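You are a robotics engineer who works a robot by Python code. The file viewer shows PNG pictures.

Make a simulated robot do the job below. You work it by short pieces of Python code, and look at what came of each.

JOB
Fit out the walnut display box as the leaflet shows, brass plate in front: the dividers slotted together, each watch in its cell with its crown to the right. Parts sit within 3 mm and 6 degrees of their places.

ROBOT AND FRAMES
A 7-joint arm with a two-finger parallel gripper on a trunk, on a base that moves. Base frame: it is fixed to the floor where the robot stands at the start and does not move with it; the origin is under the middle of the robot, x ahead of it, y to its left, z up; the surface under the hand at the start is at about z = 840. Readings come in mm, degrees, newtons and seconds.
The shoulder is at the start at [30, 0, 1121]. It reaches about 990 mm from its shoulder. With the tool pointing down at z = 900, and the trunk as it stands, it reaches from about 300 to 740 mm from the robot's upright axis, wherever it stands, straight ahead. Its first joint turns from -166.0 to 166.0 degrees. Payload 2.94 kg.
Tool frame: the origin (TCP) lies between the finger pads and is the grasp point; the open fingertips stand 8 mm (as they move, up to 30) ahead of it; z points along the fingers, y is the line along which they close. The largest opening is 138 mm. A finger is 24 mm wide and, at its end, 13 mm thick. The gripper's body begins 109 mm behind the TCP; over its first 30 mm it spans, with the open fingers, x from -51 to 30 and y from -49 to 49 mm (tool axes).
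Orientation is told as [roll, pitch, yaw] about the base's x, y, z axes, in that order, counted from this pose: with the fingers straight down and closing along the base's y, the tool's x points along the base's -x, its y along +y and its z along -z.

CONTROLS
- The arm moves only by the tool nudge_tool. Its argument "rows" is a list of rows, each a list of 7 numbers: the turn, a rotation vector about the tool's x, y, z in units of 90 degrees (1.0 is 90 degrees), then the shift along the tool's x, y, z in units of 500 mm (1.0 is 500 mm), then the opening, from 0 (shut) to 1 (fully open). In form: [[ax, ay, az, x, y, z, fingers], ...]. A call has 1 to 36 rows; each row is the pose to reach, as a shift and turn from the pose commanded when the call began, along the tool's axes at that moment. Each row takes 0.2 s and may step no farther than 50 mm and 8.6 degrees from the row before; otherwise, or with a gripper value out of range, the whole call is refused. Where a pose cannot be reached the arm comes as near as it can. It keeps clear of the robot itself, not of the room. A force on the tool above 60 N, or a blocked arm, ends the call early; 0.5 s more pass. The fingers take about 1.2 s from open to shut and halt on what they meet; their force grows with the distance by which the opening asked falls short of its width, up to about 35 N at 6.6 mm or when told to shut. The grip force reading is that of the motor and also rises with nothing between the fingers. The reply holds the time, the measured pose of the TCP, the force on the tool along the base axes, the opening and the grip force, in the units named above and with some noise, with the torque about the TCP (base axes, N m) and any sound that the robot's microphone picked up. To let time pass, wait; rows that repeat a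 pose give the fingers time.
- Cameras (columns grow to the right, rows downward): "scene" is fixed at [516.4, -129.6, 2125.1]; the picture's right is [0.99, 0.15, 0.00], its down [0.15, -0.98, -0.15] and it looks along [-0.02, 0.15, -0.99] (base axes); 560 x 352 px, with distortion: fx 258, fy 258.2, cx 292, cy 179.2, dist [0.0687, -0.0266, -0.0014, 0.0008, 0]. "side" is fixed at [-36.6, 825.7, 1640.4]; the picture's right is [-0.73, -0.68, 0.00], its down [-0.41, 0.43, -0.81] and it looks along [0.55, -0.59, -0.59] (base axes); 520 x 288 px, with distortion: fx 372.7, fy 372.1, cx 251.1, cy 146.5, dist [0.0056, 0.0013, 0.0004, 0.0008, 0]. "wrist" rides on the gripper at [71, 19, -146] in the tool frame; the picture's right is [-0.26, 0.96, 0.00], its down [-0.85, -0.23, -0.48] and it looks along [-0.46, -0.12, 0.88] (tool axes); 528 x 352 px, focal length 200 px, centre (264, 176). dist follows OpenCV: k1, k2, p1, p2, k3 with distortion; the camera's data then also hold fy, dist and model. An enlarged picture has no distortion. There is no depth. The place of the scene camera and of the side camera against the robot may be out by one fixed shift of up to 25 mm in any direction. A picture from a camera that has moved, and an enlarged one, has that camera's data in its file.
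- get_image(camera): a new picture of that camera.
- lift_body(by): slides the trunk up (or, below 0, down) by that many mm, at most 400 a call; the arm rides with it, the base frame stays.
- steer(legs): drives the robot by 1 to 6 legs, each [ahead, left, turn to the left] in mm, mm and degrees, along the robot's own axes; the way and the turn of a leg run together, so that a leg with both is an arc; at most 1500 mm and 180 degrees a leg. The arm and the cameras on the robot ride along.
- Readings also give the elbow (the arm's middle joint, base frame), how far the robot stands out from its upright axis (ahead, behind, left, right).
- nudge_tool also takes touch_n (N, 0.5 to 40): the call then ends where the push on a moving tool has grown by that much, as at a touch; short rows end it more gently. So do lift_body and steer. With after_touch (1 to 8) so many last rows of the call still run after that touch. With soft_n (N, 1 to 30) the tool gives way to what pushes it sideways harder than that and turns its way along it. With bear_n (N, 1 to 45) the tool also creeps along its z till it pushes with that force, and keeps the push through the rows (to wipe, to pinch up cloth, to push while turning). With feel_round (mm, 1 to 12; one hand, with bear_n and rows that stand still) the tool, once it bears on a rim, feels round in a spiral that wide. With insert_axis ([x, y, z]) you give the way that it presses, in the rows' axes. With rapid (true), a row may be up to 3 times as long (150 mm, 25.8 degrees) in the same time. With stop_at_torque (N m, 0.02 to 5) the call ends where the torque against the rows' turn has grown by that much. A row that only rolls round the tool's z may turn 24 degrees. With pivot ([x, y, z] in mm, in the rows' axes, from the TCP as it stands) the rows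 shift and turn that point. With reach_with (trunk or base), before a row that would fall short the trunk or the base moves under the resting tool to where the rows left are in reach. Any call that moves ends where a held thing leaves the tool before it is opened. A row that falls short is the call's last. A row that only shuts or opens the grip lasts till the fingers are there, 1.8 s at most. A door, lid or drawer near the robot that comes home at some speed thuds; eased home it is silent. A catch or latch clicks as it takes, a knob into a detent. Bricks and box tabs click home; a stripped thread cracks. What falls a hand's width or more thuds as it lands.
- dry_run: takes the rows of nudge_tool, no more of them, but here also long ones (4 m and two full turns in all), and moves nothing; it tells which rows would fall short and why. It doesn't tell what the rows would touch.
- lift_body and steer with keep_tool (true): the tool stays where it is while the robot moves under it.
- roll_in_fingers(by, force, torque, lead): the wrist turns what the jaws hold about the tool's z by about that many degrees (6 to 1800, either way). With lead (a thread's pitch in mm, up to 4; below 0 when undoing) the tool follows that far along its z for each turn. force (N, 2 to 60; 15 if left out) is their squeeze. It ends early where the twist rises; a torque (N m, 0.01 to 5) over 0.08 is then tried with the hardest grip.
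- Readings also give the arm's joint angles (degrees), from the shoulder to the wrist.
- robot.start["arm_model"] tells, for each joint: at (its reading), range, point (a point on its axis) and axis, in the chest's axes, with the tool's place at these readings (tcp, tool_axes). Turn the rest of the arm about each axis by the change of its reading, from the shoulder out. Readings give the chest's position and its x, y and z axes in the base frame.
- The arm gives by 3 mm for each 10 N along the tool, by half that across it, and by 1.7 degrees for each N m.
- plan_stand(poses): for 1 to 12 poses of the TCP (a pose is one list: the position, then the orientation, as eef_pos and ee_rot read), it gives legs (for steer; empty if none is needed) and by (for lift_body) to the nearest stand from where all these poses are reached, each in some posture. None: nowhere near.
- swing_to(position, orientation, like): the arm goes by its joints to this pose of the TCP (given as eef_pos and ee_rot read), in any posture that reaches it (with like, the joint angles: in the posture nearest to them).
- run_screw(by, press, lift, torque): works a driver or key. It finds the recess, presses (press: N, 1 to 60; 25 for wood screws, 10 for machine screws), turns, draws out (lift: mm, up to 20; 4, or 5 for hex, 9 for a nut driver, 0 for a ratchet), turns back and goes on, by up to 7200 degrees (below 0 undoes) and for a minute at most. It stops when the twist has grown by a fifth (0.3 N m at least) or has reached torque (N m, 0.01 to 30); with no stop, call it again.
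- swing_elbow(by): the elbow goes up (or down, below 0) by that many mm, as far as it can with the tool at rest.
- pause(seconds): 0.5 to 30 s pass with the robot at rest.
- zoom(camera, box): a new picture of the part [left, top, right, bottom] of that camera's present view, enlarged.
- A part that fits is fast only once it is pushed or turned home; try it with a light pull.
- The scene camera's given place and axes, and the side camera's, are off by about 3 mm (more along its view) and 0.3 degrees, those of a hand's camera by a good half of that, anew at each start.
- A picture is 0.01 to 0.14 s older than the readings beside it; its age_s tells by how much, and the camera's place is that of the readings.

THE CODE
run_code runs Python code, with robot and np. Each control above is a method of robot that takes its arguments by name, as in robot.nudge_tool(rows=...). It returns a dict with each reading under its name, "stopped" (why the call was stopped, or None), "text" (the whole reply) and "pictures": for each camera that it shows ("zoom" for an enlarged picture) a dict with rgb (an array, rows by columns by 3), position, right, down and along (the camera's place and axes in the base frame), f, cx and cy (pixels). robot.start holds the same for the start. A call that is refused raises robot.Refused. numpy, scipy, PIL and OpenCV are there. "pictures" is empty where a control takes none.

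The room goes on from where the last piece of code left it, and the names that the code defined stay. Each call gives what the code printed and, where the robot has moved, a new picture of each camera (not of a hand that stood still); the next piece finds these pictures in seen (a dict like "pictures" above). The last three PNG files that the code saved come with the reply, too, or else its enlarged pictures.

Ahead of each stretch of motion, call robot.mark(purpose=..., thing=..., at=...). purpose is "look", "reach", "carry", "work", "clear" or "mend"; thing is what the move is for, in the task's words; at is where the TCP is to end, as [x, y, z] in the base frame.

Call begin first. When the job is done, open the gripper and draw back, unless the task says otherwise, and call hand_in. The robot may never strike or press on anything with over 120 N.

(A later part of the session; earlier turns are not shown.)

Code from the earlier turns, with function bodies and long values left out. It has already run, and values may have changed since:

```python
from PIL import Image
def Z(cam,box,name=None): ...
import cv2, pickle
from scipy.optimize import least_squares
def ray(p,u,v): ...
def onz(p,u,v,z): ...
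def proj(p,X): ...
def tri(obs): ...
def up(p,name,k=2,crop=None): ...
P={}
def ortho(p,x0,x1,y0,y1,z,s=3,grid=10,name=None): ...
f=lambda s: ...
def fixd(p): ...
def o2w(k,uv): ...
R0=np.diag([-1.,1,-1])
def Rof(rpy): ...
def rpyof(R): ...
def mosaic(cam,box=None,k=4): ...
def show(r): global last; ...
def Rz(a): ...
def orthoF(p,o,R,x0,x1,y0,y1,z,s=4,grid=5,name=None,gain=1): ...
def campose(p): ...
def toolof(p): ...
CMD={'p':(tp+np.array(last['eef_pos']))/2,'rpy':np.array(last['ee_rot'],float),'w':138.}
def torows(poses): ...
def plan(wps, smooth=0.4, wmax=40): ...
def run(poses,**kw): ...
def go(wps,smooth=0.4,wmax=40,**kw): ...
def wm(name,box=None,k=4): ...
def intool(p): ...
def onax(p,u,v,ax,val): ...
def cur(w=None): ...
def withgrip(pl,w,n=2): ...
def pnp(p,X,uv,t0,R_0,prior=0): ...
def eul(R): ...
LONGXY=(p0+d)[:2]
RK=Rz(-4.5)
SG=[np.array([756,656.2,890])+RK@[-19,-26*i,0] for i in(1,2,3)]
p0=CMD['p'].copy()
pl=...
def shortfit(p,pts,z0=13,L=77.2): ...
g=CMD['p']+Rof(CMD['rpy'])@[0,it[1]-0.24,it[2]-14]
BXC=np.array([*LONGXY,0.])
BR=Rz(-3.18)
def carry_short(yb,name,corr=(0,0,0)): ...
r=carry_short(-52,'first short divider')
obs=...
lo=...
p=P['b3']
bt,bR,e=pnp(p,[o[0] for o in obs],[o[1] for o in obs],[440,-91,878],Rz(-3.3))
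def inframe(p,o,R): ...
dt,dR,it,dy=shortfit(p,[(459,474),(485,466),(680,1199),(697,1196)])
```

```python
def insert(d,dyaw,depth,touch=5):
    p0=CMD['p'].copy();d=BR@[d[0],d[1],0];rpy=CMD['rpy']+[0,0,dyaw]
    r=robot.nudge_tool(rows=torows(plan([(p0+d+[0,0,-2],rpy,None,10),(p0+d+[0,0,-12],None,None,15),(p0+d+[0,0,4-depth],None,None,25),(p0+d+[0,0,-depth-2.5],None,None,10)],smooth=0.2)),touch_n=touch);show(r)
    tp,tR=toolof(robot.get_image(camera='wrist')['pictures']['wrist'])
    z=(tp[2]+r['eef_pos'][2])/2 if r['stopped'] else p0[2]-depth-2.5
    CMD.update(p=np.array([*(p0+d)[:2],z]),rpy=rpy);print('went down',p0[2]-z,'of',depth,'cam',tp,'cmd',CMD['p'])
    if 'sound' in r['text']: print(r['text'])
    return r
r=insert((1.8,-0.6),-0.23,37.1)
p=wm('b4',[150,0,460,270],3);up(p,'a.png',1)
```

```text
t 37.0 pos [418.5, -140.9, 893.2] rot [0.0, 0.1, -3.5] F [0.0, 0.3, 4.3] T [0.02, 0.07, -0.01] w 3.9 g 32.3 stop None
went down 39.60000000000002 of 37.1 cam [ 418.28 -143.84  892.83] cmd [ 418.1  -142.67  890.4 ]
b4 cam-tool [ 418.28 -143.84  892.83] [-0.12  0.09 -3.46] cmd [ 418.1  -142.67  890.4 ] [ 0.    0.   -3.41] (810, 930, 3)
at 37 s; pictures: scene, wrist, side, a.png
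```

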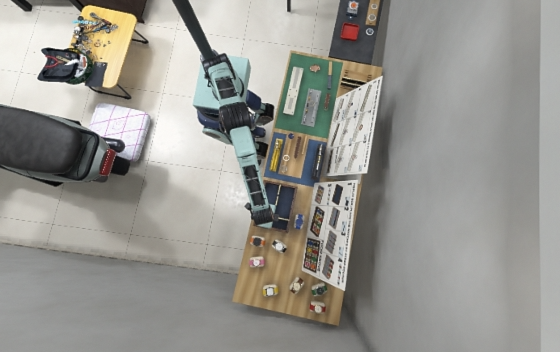

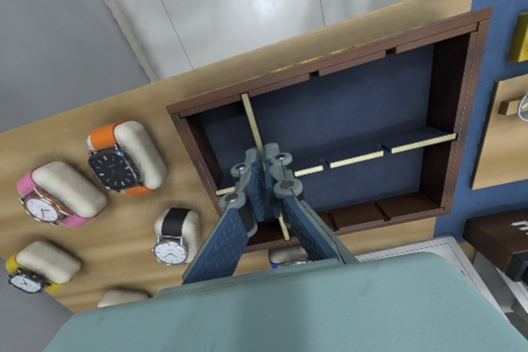

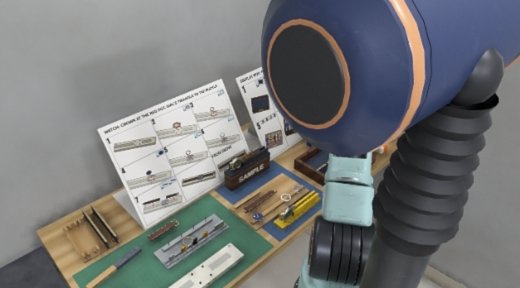

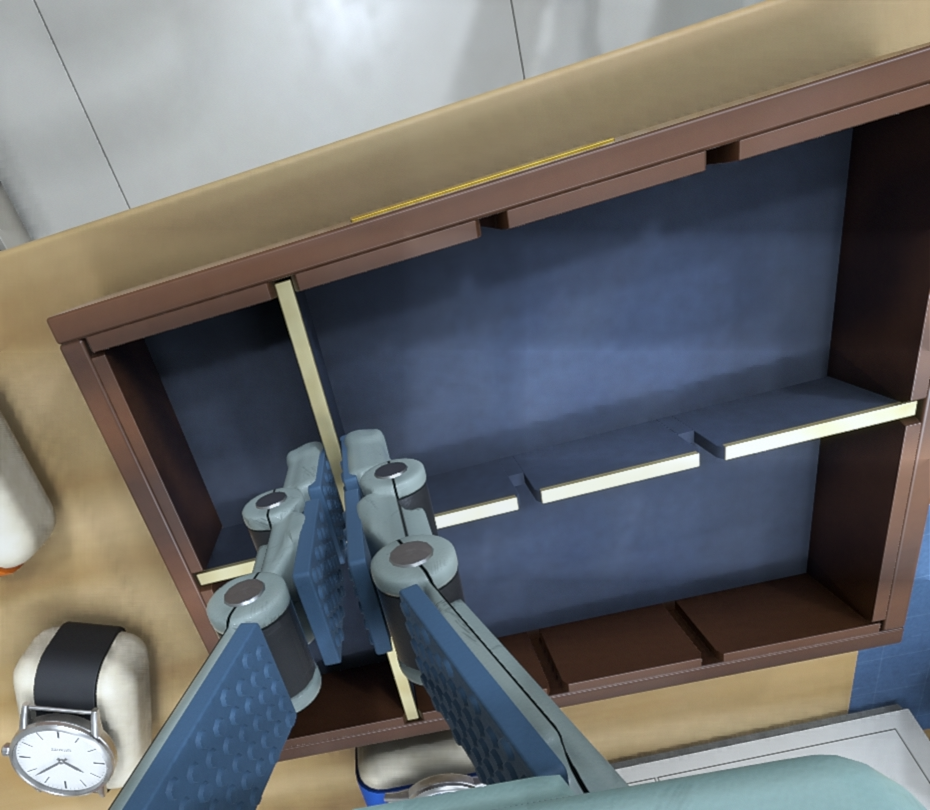

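```python
def fetch_short(i,prev,name):
    robot.mark(purpose='clear',thing=prev,at=CMD['p'].tolist())
    run([cur(15)])
    g=SG[i]+[0,0.2,2.0]
    robot.mark(purpose='reach',thing=name,at=g.tolist())
    p0=CMD['p'].copy()
    pl=plan([(p0+[0,0,42],None,None,100),(p0+[5,25,92],None,None,200),([580,min(550,g[1]-45),990],[0,0,-4.6],None,235),(g+[-15,0,70],None,None,220),(g+[0,0,38],None,None,110),(g,None,None,55)])
    t=robot.dry_run(rows=torows(pl))['text'];assert t=='every row is in reach',t
    return run(withgrip(pl,0))
r=fetch_short(1,'first short divider','second short divider')
p=wm('g3',[160,60,340,260],5);up(p,'b.png',0.7)
assert r['stopped'] is None and 2.5<r['gripper_width']<5 and np.linalg.norm(r['force'])<4
r=carry_short(0,'second short divider',BR@[1.8,-0.6,0])
p=wm('b5',[100,20,420,270],5);up(p,'a.png',1)
```

```text
t 38.0 pos [418.6, -140.8, 893.1] rot [0.1, 0.1, -3.5] F [-1.1, -0.9, -0.1] T [0.01, 0.01, -0.01] w 14.9 g 0.1 stop None
t 45.0 pos [733.4, 607.3, 891.4] rot [0.0, 0.1, -4.6] F [0.6, 0.0, -0.4] T [0.01, -0.03, -0.01] w 3.8 g 32.2 stop None
g3 cam-tool [732.87 604.98 890.93] [-0.07  0.07 -4.55] cmd [732.98 606.05 892.  ] [ 0.   0.  -4.6] (1000, 900, 3)
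t 50.8 pos [420.7, -92.3, 929.8] rot [0.0, 0.2, -3.0] F [0.1, -0.5, 0.4] T [0.03, 0.0, -0.01] w 3.8 g 32.7 stop None
b5 cam-tool [421.76 -93.1  929.57] [-0.08  0.21 -3.04] cmd [420.98 -90.75 930.  ] [ 0.    0.   -3.18] (1250, 1600, 3)
at 51 s; pictures: scene, wrist, side, b.png, a.png
```

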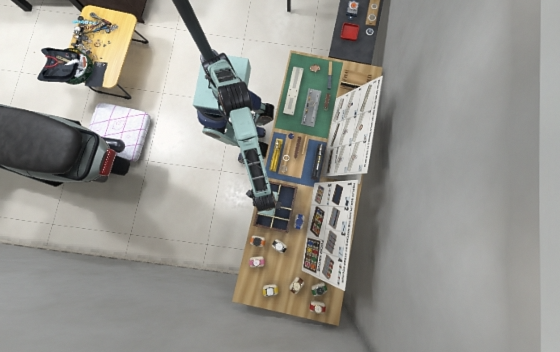

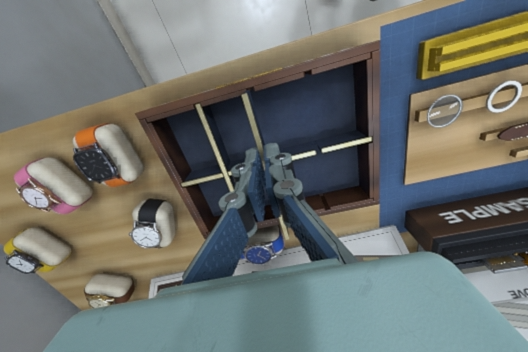

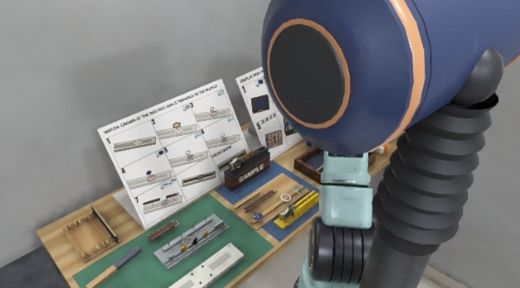

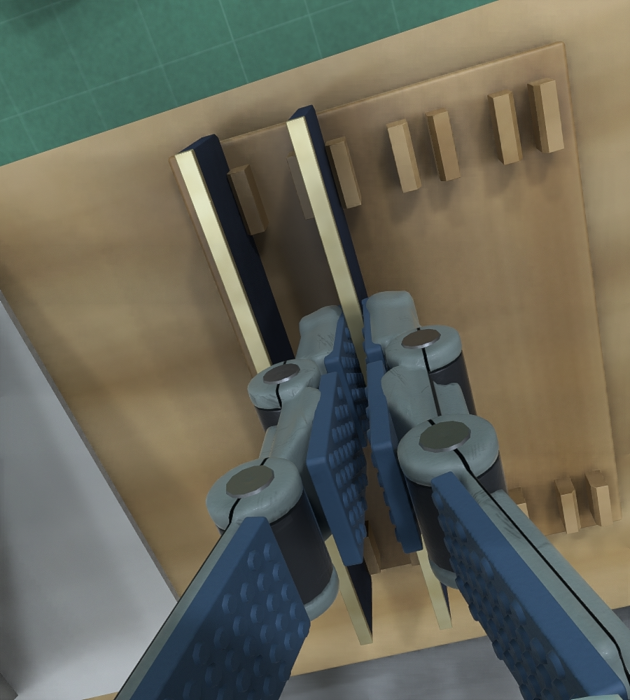

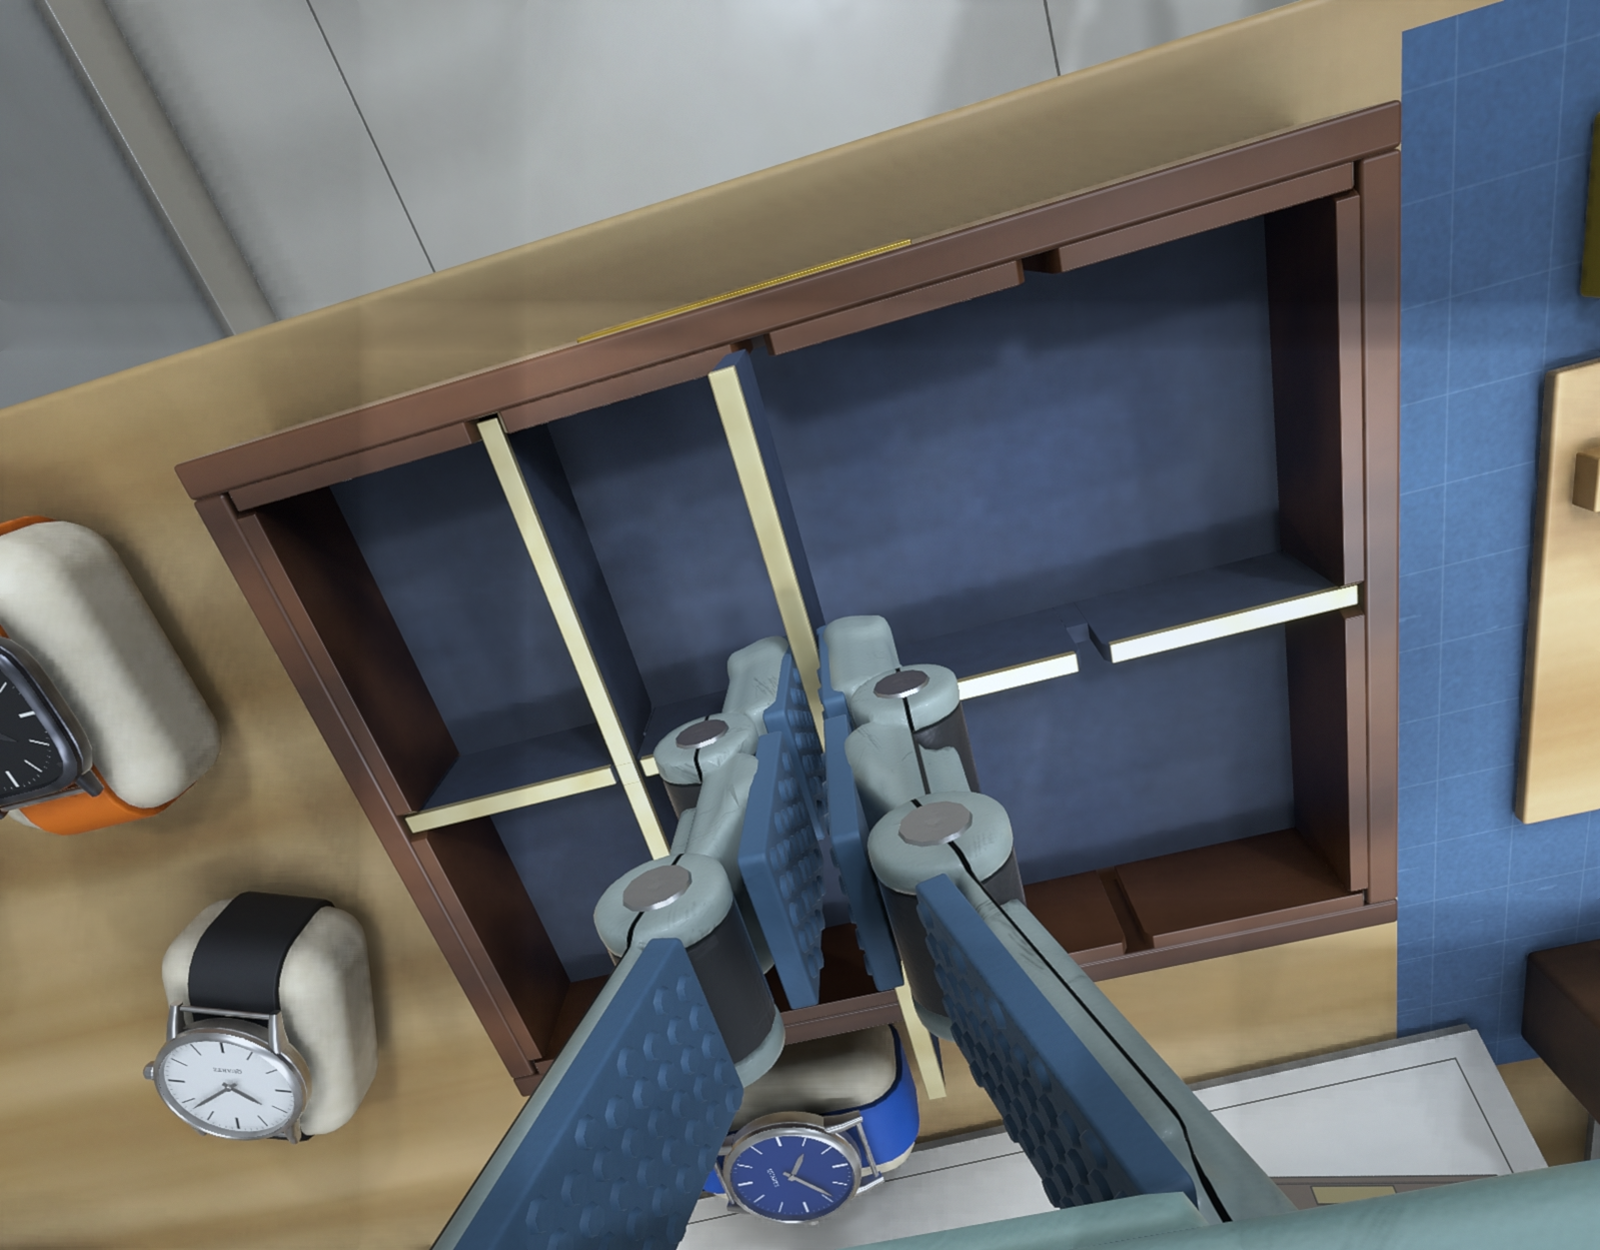

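```python
def align_short(p,obs,ends,yb):
    global bt,bR
    bt,bR,e=pnp(p,[o[0] for o in obs],[o[1] for o in obs],[440,-91,878],Rz(-3.3));print(bt,eul(bR));print(e.T)
    assert np.abs(e).max()<7
    dt,dR,it,dy=shortfit(p,ends)
    E=np.array([bR.T@(dR@[x,0,-30]+dt-bt) for x in(-77.2,77.2)]);print(E)
    m=E.mean(0);d=np.array([-0.1,yb+0.1])-m[:2];dyaw=-np.degrees((E[1,1]-E[0,1])/154.4)
    print('corr',d,dyaw,m[2]+32);assert np.abs(d).max()<3 and abs(dyaw)<1
    return d,dyaw,m[2]+32
obs=[((-84,-112,0),(174,467)),((-84,112,0),(1401,99)),((84,112,0),(1396,920)),((84,-112,0),(523,1095)),((-74,-55.7,0),(472,443)),((-74,-48.3,0),(506,433)),((-74,3.7,0),(775,354)),((-74,48.3,0),(1020,283)),((-74,55.7,0),(1062,271)),
((74,48.3,0),(1123,942)),((74,55.7,0),(1153,936)),((74,102,-32),(1294,828)),((74,-102,-32),(570,983))]
a=align_short(P['b5'],obs,[(709,374),(735,366),(930,1099),(946,1096)],0)
r=insert(*a)
p=wm('b6',[100,0,440,270],3);up(p,'a.png',1)
```

```text
[440.41 -91.89 880.72] [ 0.06  0.01 -3.29]
[[ 0.04 -0.65 -0.23 -0.29 -2.13  0.51 -0.41  0.4   0.71 -0.52  0.33  1.39  0.56]
 [ 2.1   3.72  0.25  0.53 -0.43 -1.07  0.08 -0.31 -0.59  0.59  0.27 -2.35 -1.72]]
in tool [-19.23   0.37  14.66] dyaw 0.02638372869452276 res [ 0.23 -0.21 -0.23  0.22 -0.91  0.24  0.91 -0.25]
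[[-76.69  -2.26   4.4 ]
 [ 77.71  -1.51   3.86]]
corr [-0.61  1.98] -0.27633735767028567 36.12885929318843
t 53.7 pos [421.4, -88.7, 898.1] rot [0.0, 0.2, -3.4] F [-0.7, -1.8, 0.7] T [-0.02, 0.02, -0.02] w 3.8 g 33.3 stop stopped in row 12: the force on the tool changed by as much as was asked; the commanded pose now lies on the row's line, as far along as the tool got
went down 32.21128226138762 of 36.12885929318843 cam [420.84 -90.41 897.48] cmd [420.48 -88.73 897.79]
b6 cam-tool [420.84 -90.41 897.48] [-0.13  0.38 -3.45] cmd [420.48 -88.73 897.79] [ 0.    0.   -3.46] (810, 1020, 3)
at 54 s; pictures: scene, wrist, side, a.png
```

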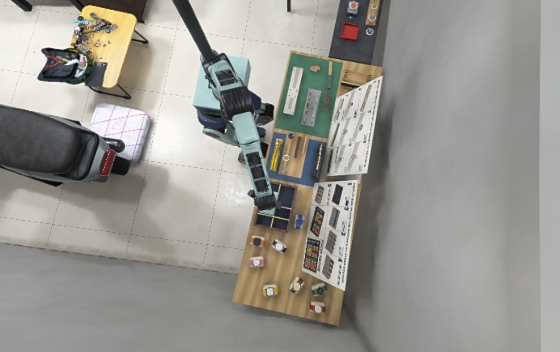

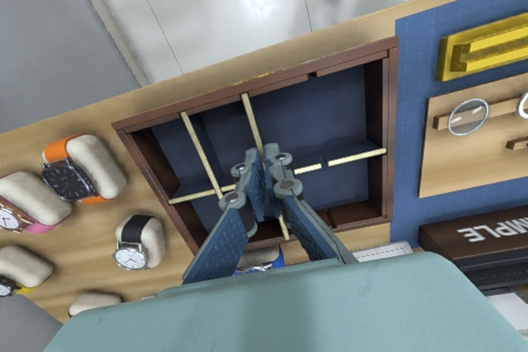

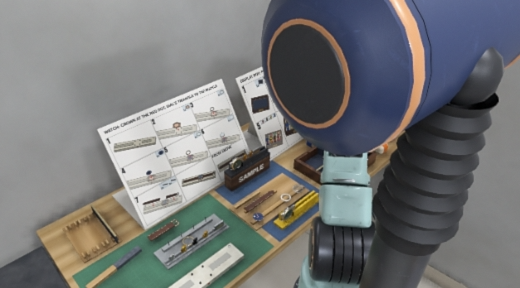

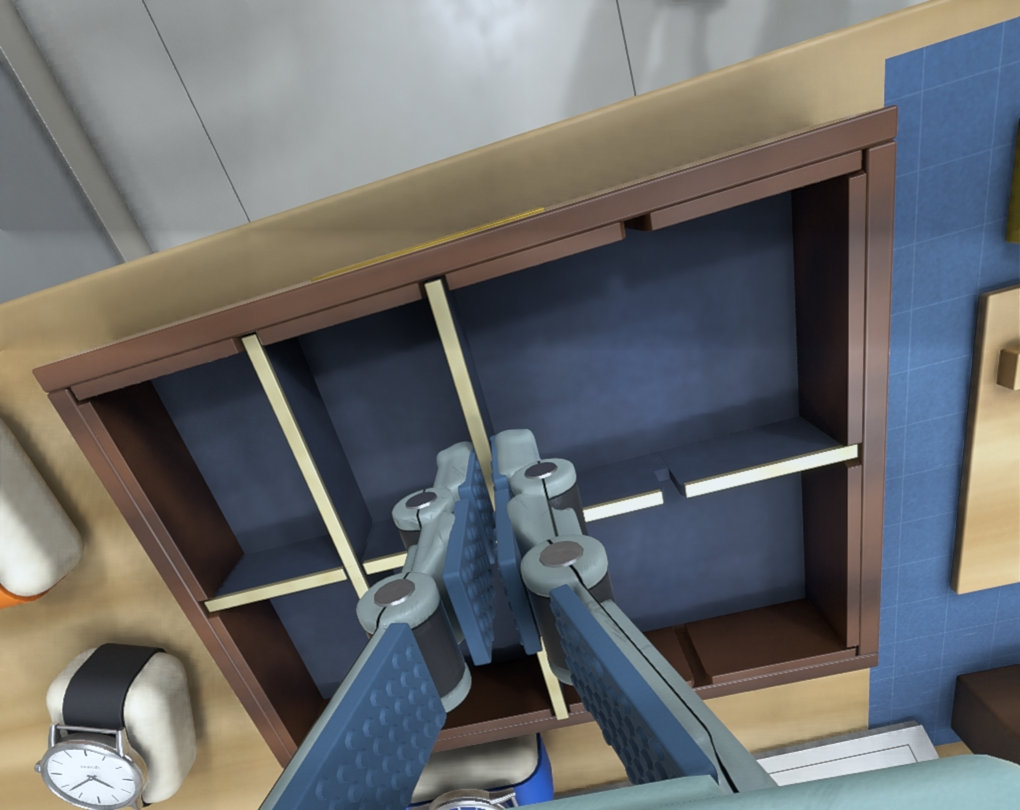

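```python
robot.mark(purpose='work',thing='second short divider',at=[420.4,-89.3,892])
p0=CMD['p'].copy()
r=robot.nudge_tool(rows=torows(plan([(p0+[-0.1,-0.6,-1.5],None,None,8),(p0+[-0.1,-0.6,-7],None,None,10)],smooth=0.2)),touch_n=10);show(r)
p=wm('b7',[100,0,440,270],3);up(p,'a.png',1)
```

```text
t 54.9 pos [420.4, -88.3, 893.9] rot [0.0, 0.0, -3.4] F [0.3, 0.4, 4.8] T [-0.03, 0.02, 0.0] w 3.8 g 32.4 stop None
b7 cam-tool [419.02 -90.2  892.86] [-0.19  0.08 -3.37] cmd [420.48 -88.73 897.79] [ 0.    0.   -3.46] (810, 1020, 3)
at 55 s; pictures: scene, wrist, side, a.png
```

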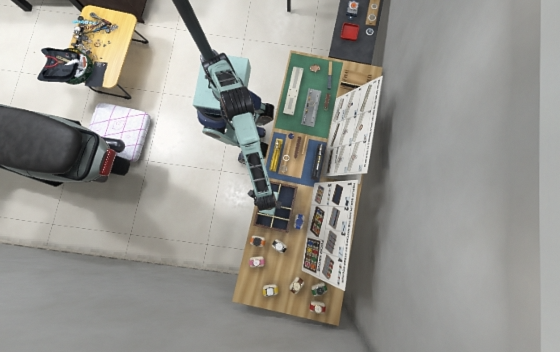

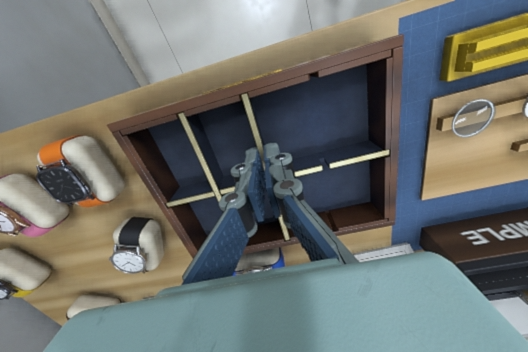

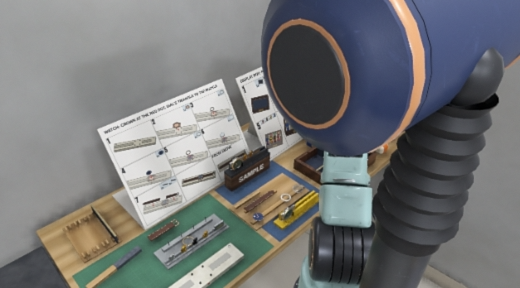

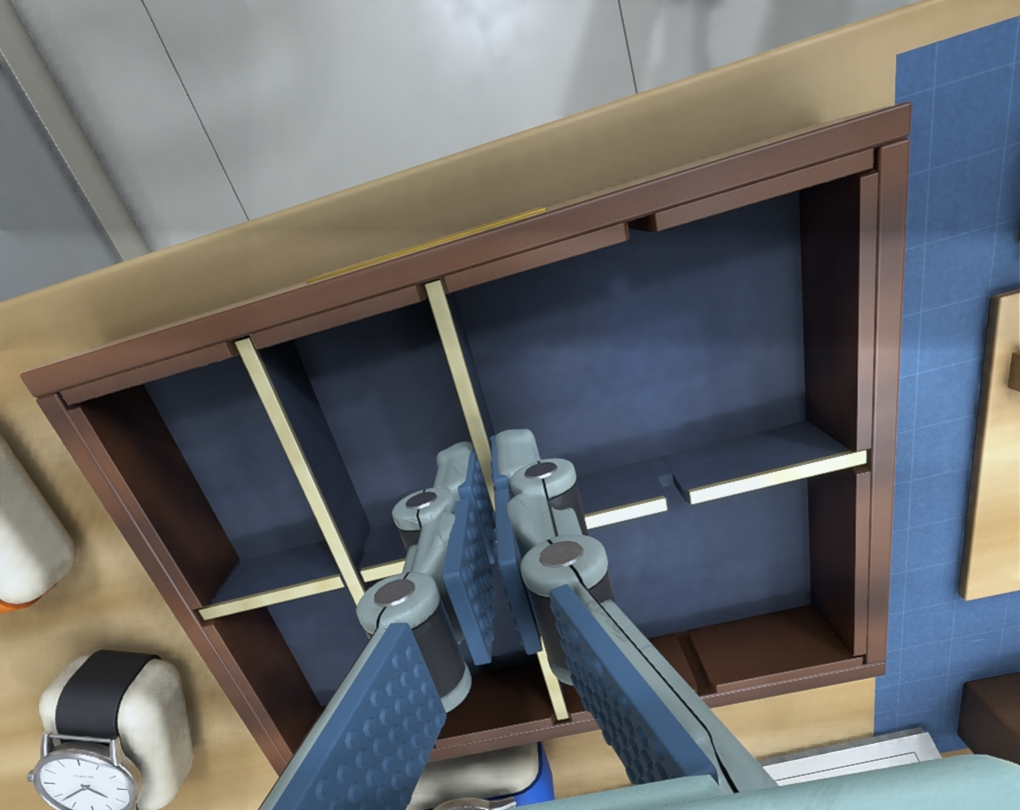

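```python
CMD['p']=p0+[-0.1,-0.6,-7]
c2=CMD['p']-(BXC+BR@[-20,0,0]);c2[2]=0;print(c2)
r=fetch_short(2,'second short divider','third short divider')
p=wm('g4',[160,60,340,260],4);up(p,'b.png',0.7)
P['g4s']=Z('side',[0,110,200,270]);up(P['g4s'],'c.png',2)
assert r['stopped'] is None and 2.5<r['gripper_width']<5 and np.linalg.norm(r['force'])<4
r=carry_short(52,'third short divider',c2)
p=wm('b8',[60,20,380,270],5);up(p,'a.png',1)
```

```text
[1.16 0.72 0.  ]
t 55.9 pos [420.5, -88.2, 893.9] rot [-0.2, 0.0, -3.5] F [-0.1, -1.0, 0.0] T [0.02, -0.03, 0.02] w 14.8 g 0.0 stop None
t 62.7 pos [731.3, 580.8, 893.2] rot [0.0, -0.1, -4.6] F [-0.4, -0.1, 0.2] T [0.01, -0.05, -0.04] w 4.1 g 32.5 stop None
g4 cam-tool [730.06 580.57 892.56] [ 0.    0.03 -4.61] cmd [730.94 580.13 892.  ] [ 0.   0.  -4.6] (800, 720, 3)
t 68.1 pos [422.6, -38.2, 931.2] rot [-0.2, -0.1, -2.8] F [0.2, 0.3, 0.2] T [-0.02, -0.03, -0.03] w 4.1 g 32.4 stop None
b8 cam-tool [421.34 -38.1  929.57] [-0.18  0.08 -2.89] cmd [423.26 -37.41 930.  ] [ 0.    0.   -3.18] (1250, 1600, 3)
at 68 s; pictures: scene, wrist, side, b.png, c.png, a.png
```

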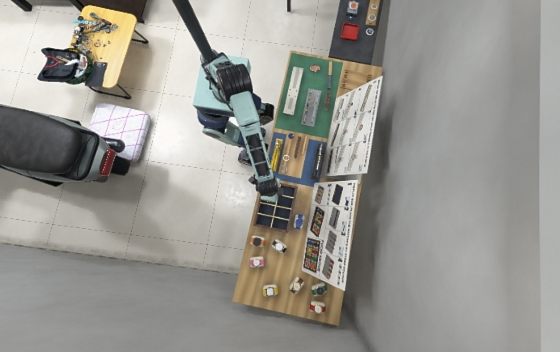

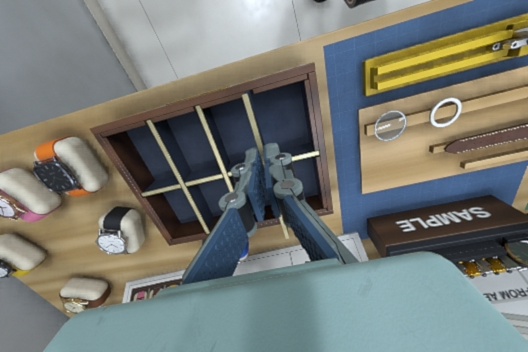

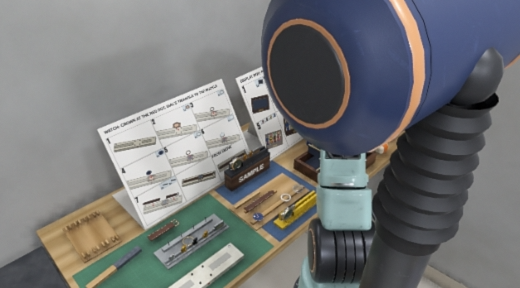

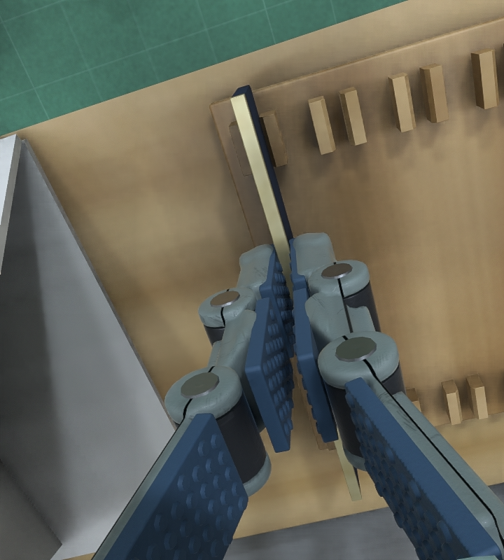

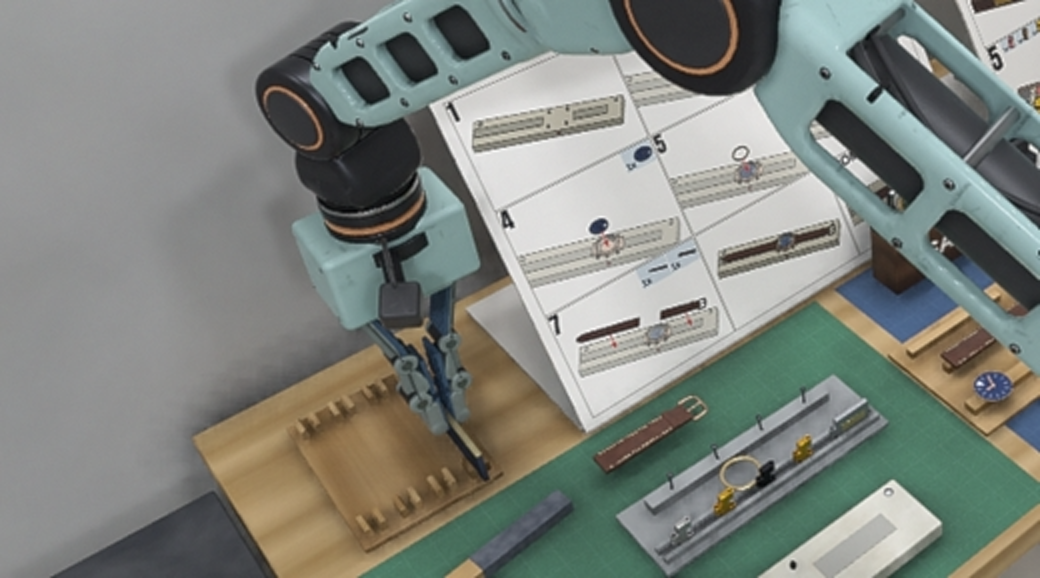

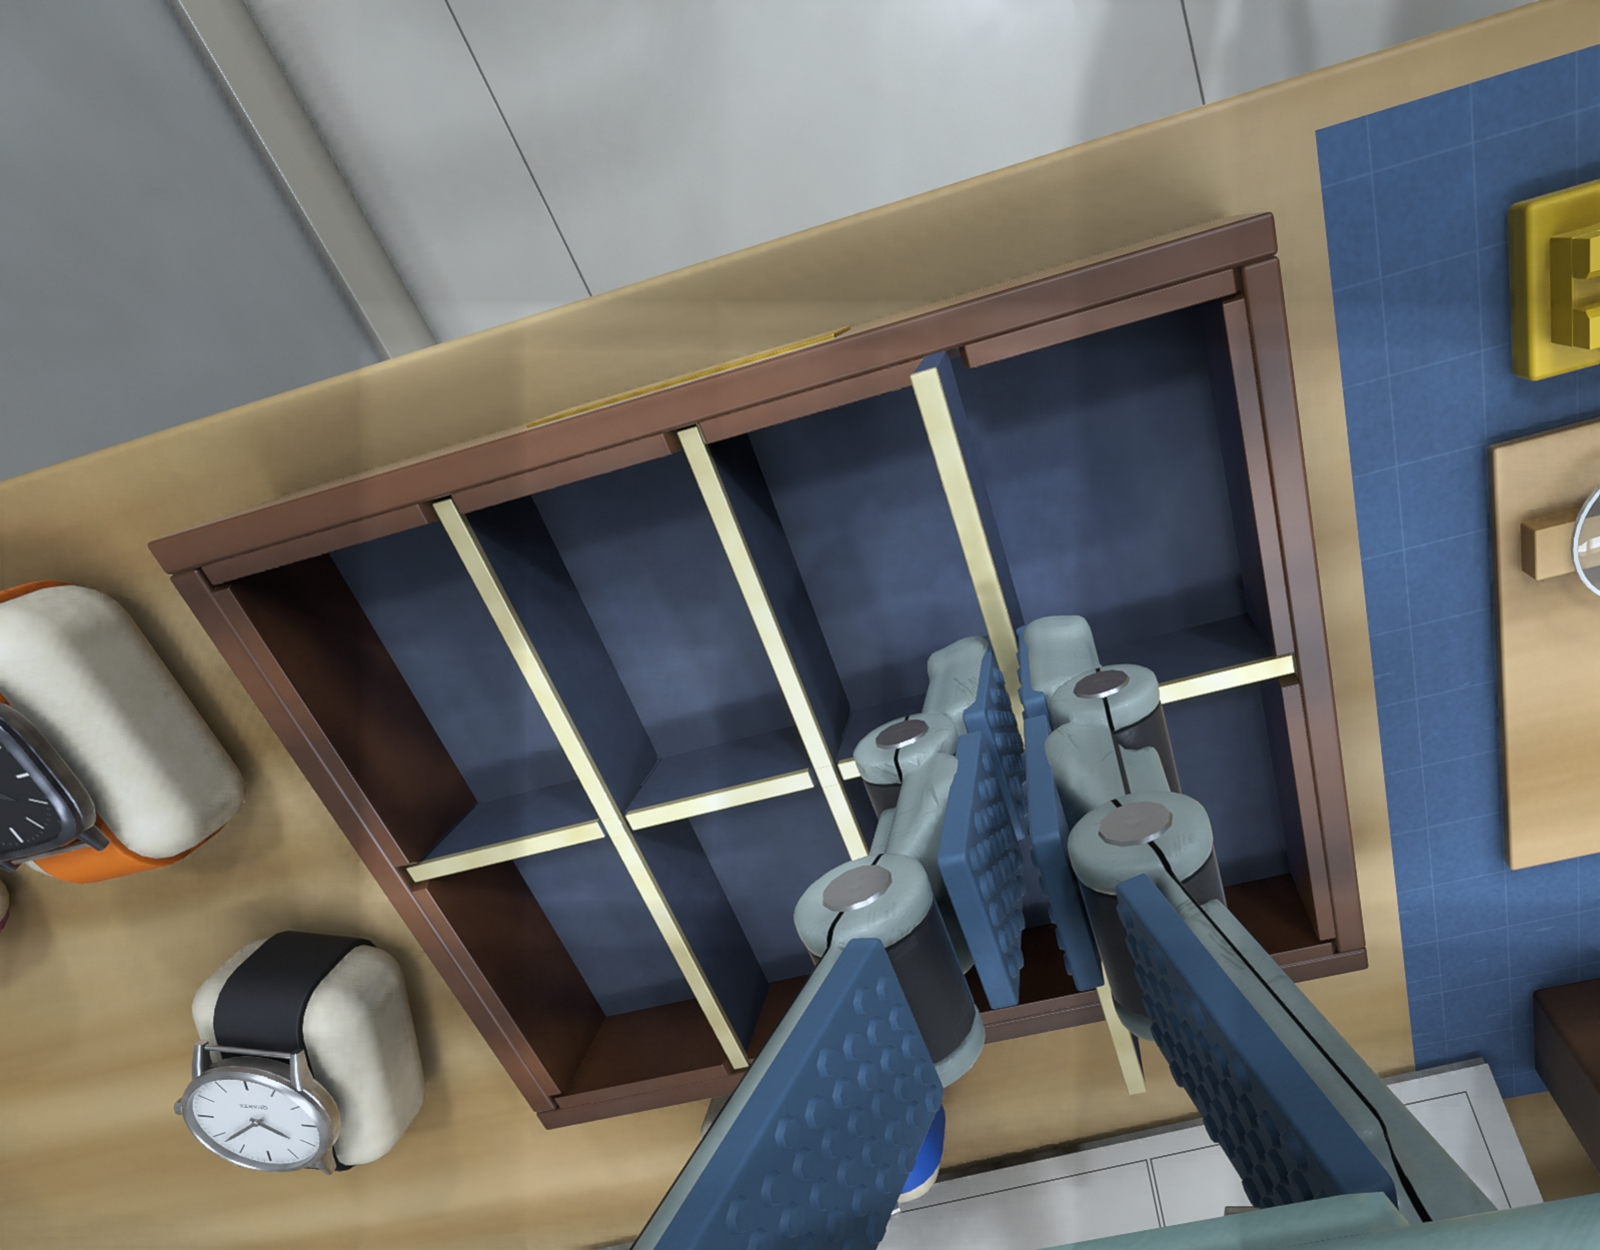

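```python
obs=[((-84,-112,0),(147,544)),((-84,112,0),(1273,211)),((84,112,0),(1368,967)),((84,-112,0),(548,1129)),((-74,-55.7,0),(430,523)),((-74,-48.3,0),(464,514)),((-74,-3.7,0),(671,455)),((-74,3.7,0),(709,444)),((-74,55.7,0),(970,368)),
((74,102,-32),(1288,873)),((74,-102,-32),(606,1017))]
a=align_short(P['b8'],obs,[(911,375),(937,367),(1129,1094),(1145,1091)],52)
r=insert(*a,touch=8)
p=wm('b9',[60,0,400,270],3);up(p,'a.png',1)
```

```text
[439.28 -90.3  878.69] [ 0.03  0.02 -3.3 ]
[[ 1.49 -0.34 -0.89 -0.73 -2.2  -2.41  1.22 -0.64  2.59  3.28  0.76]
 [ 2.71  5.74  0.55  0.62  0.24 -0.41 -1.51 -0.83 -0.23 -1.32 -0.57]]
in tool [-19.58   0.34  16.44] dyaw -0.025105890749995075 res [ 0.37 -0.27 -0.37  0.27 -0.84  0.23  0.84 -0.23]
[[-78.6   50.89   4.45]
 [ 75.8   51.93   4.31]]
corr [1.3  0.69] -0.3855858658096693 36.37623156005853
t 70.9 pos [424.8, -36.1, 895.6] rot [-0.4, -0.2, -3.5] F [-0.8, -0.3, 4.7] T [0.03, -0.11, -0.04] w 4.1 g 32.9 stop None
went down 38.8762315600585 of 36.37623156005853 cam [422.99 -37.68 894.16] cmd [424.6  -36.8  891.12]
b9 cam-tool [422.99 -37.68 894.16] [-0.35 -0.11 -3.4 ] cmd [424.6  -36.8  891.12] [ 0.    0.   -3.57] (810, 1020, 3)
at 71 s; pictures: scene, wrist, side, a.png
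```

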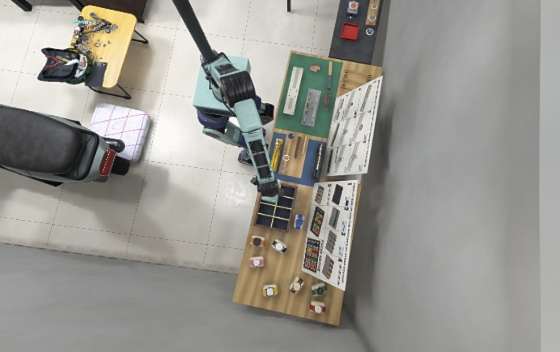

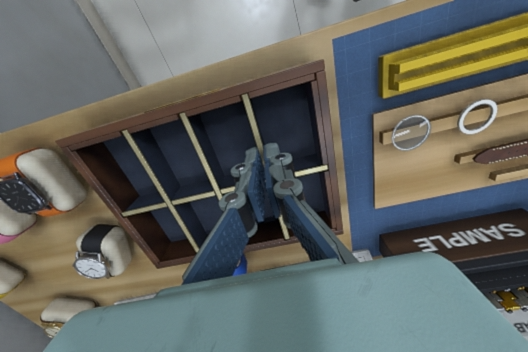

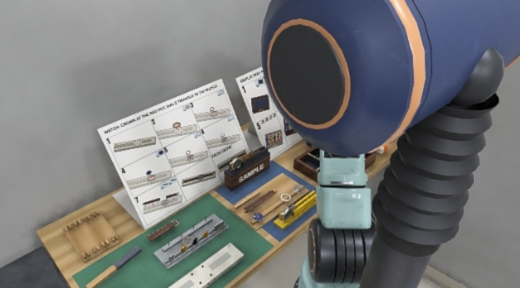

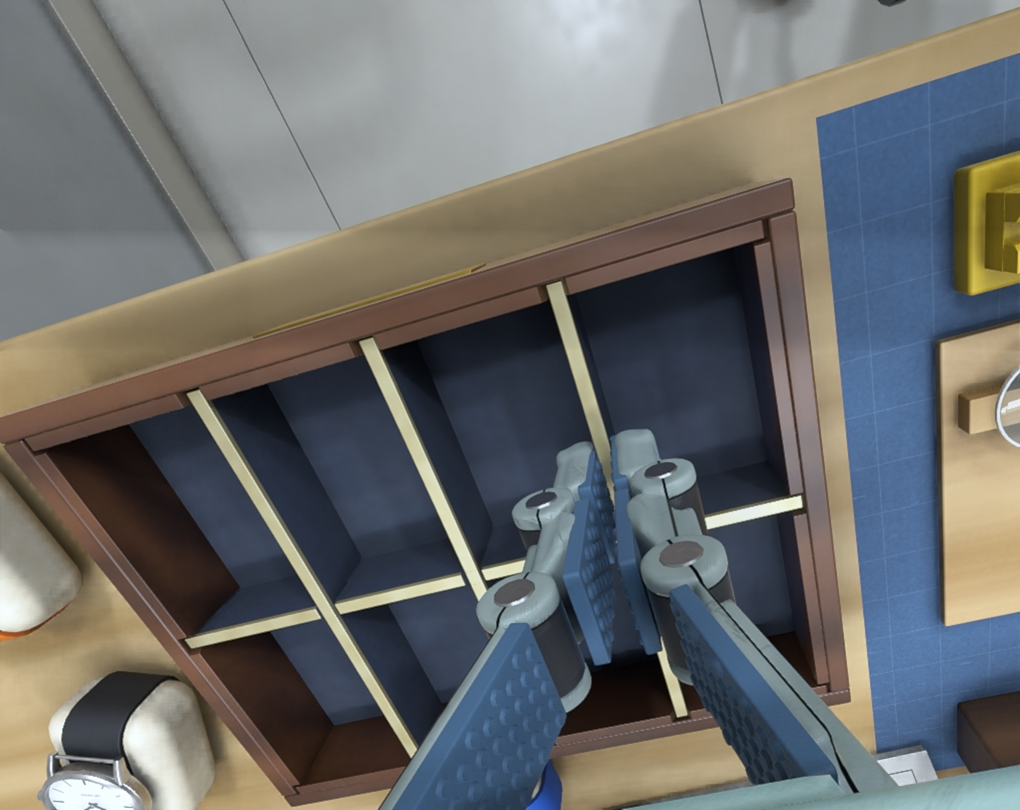

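```python
def crop(p,c,h=150,k=3):
    x0,y0=int(c[0]-h),int(c[1]-h);im=np.zeros((2*h,2*h,3),np.uint8)
    s=p['rgb'][max(y0,0):y0+2*h,max(x0,0):x0+2*h];im[max(-y0,0):max(-y0,0)+s.shape[0],max(-x0,0):max(-x0,0)+s.shape[1]]=s
    return cv2.resize(im,None,fx=k,fy=k,interpolation=cv2.INTER_CUBIC)
Image.fromarray(np.hstack([crop(P['b3'],(190,1090),140),crop(P['b8'],(300,1050),140)])).save('a.png')
Image.fromarray(crop(P['b1'],(1470,775),170)).save('b.png')
up(P['g4s'],'c.png',5,[110,10,290,230])
```

```text
at 71 s; pictures: a.png, b.png, c.png
```

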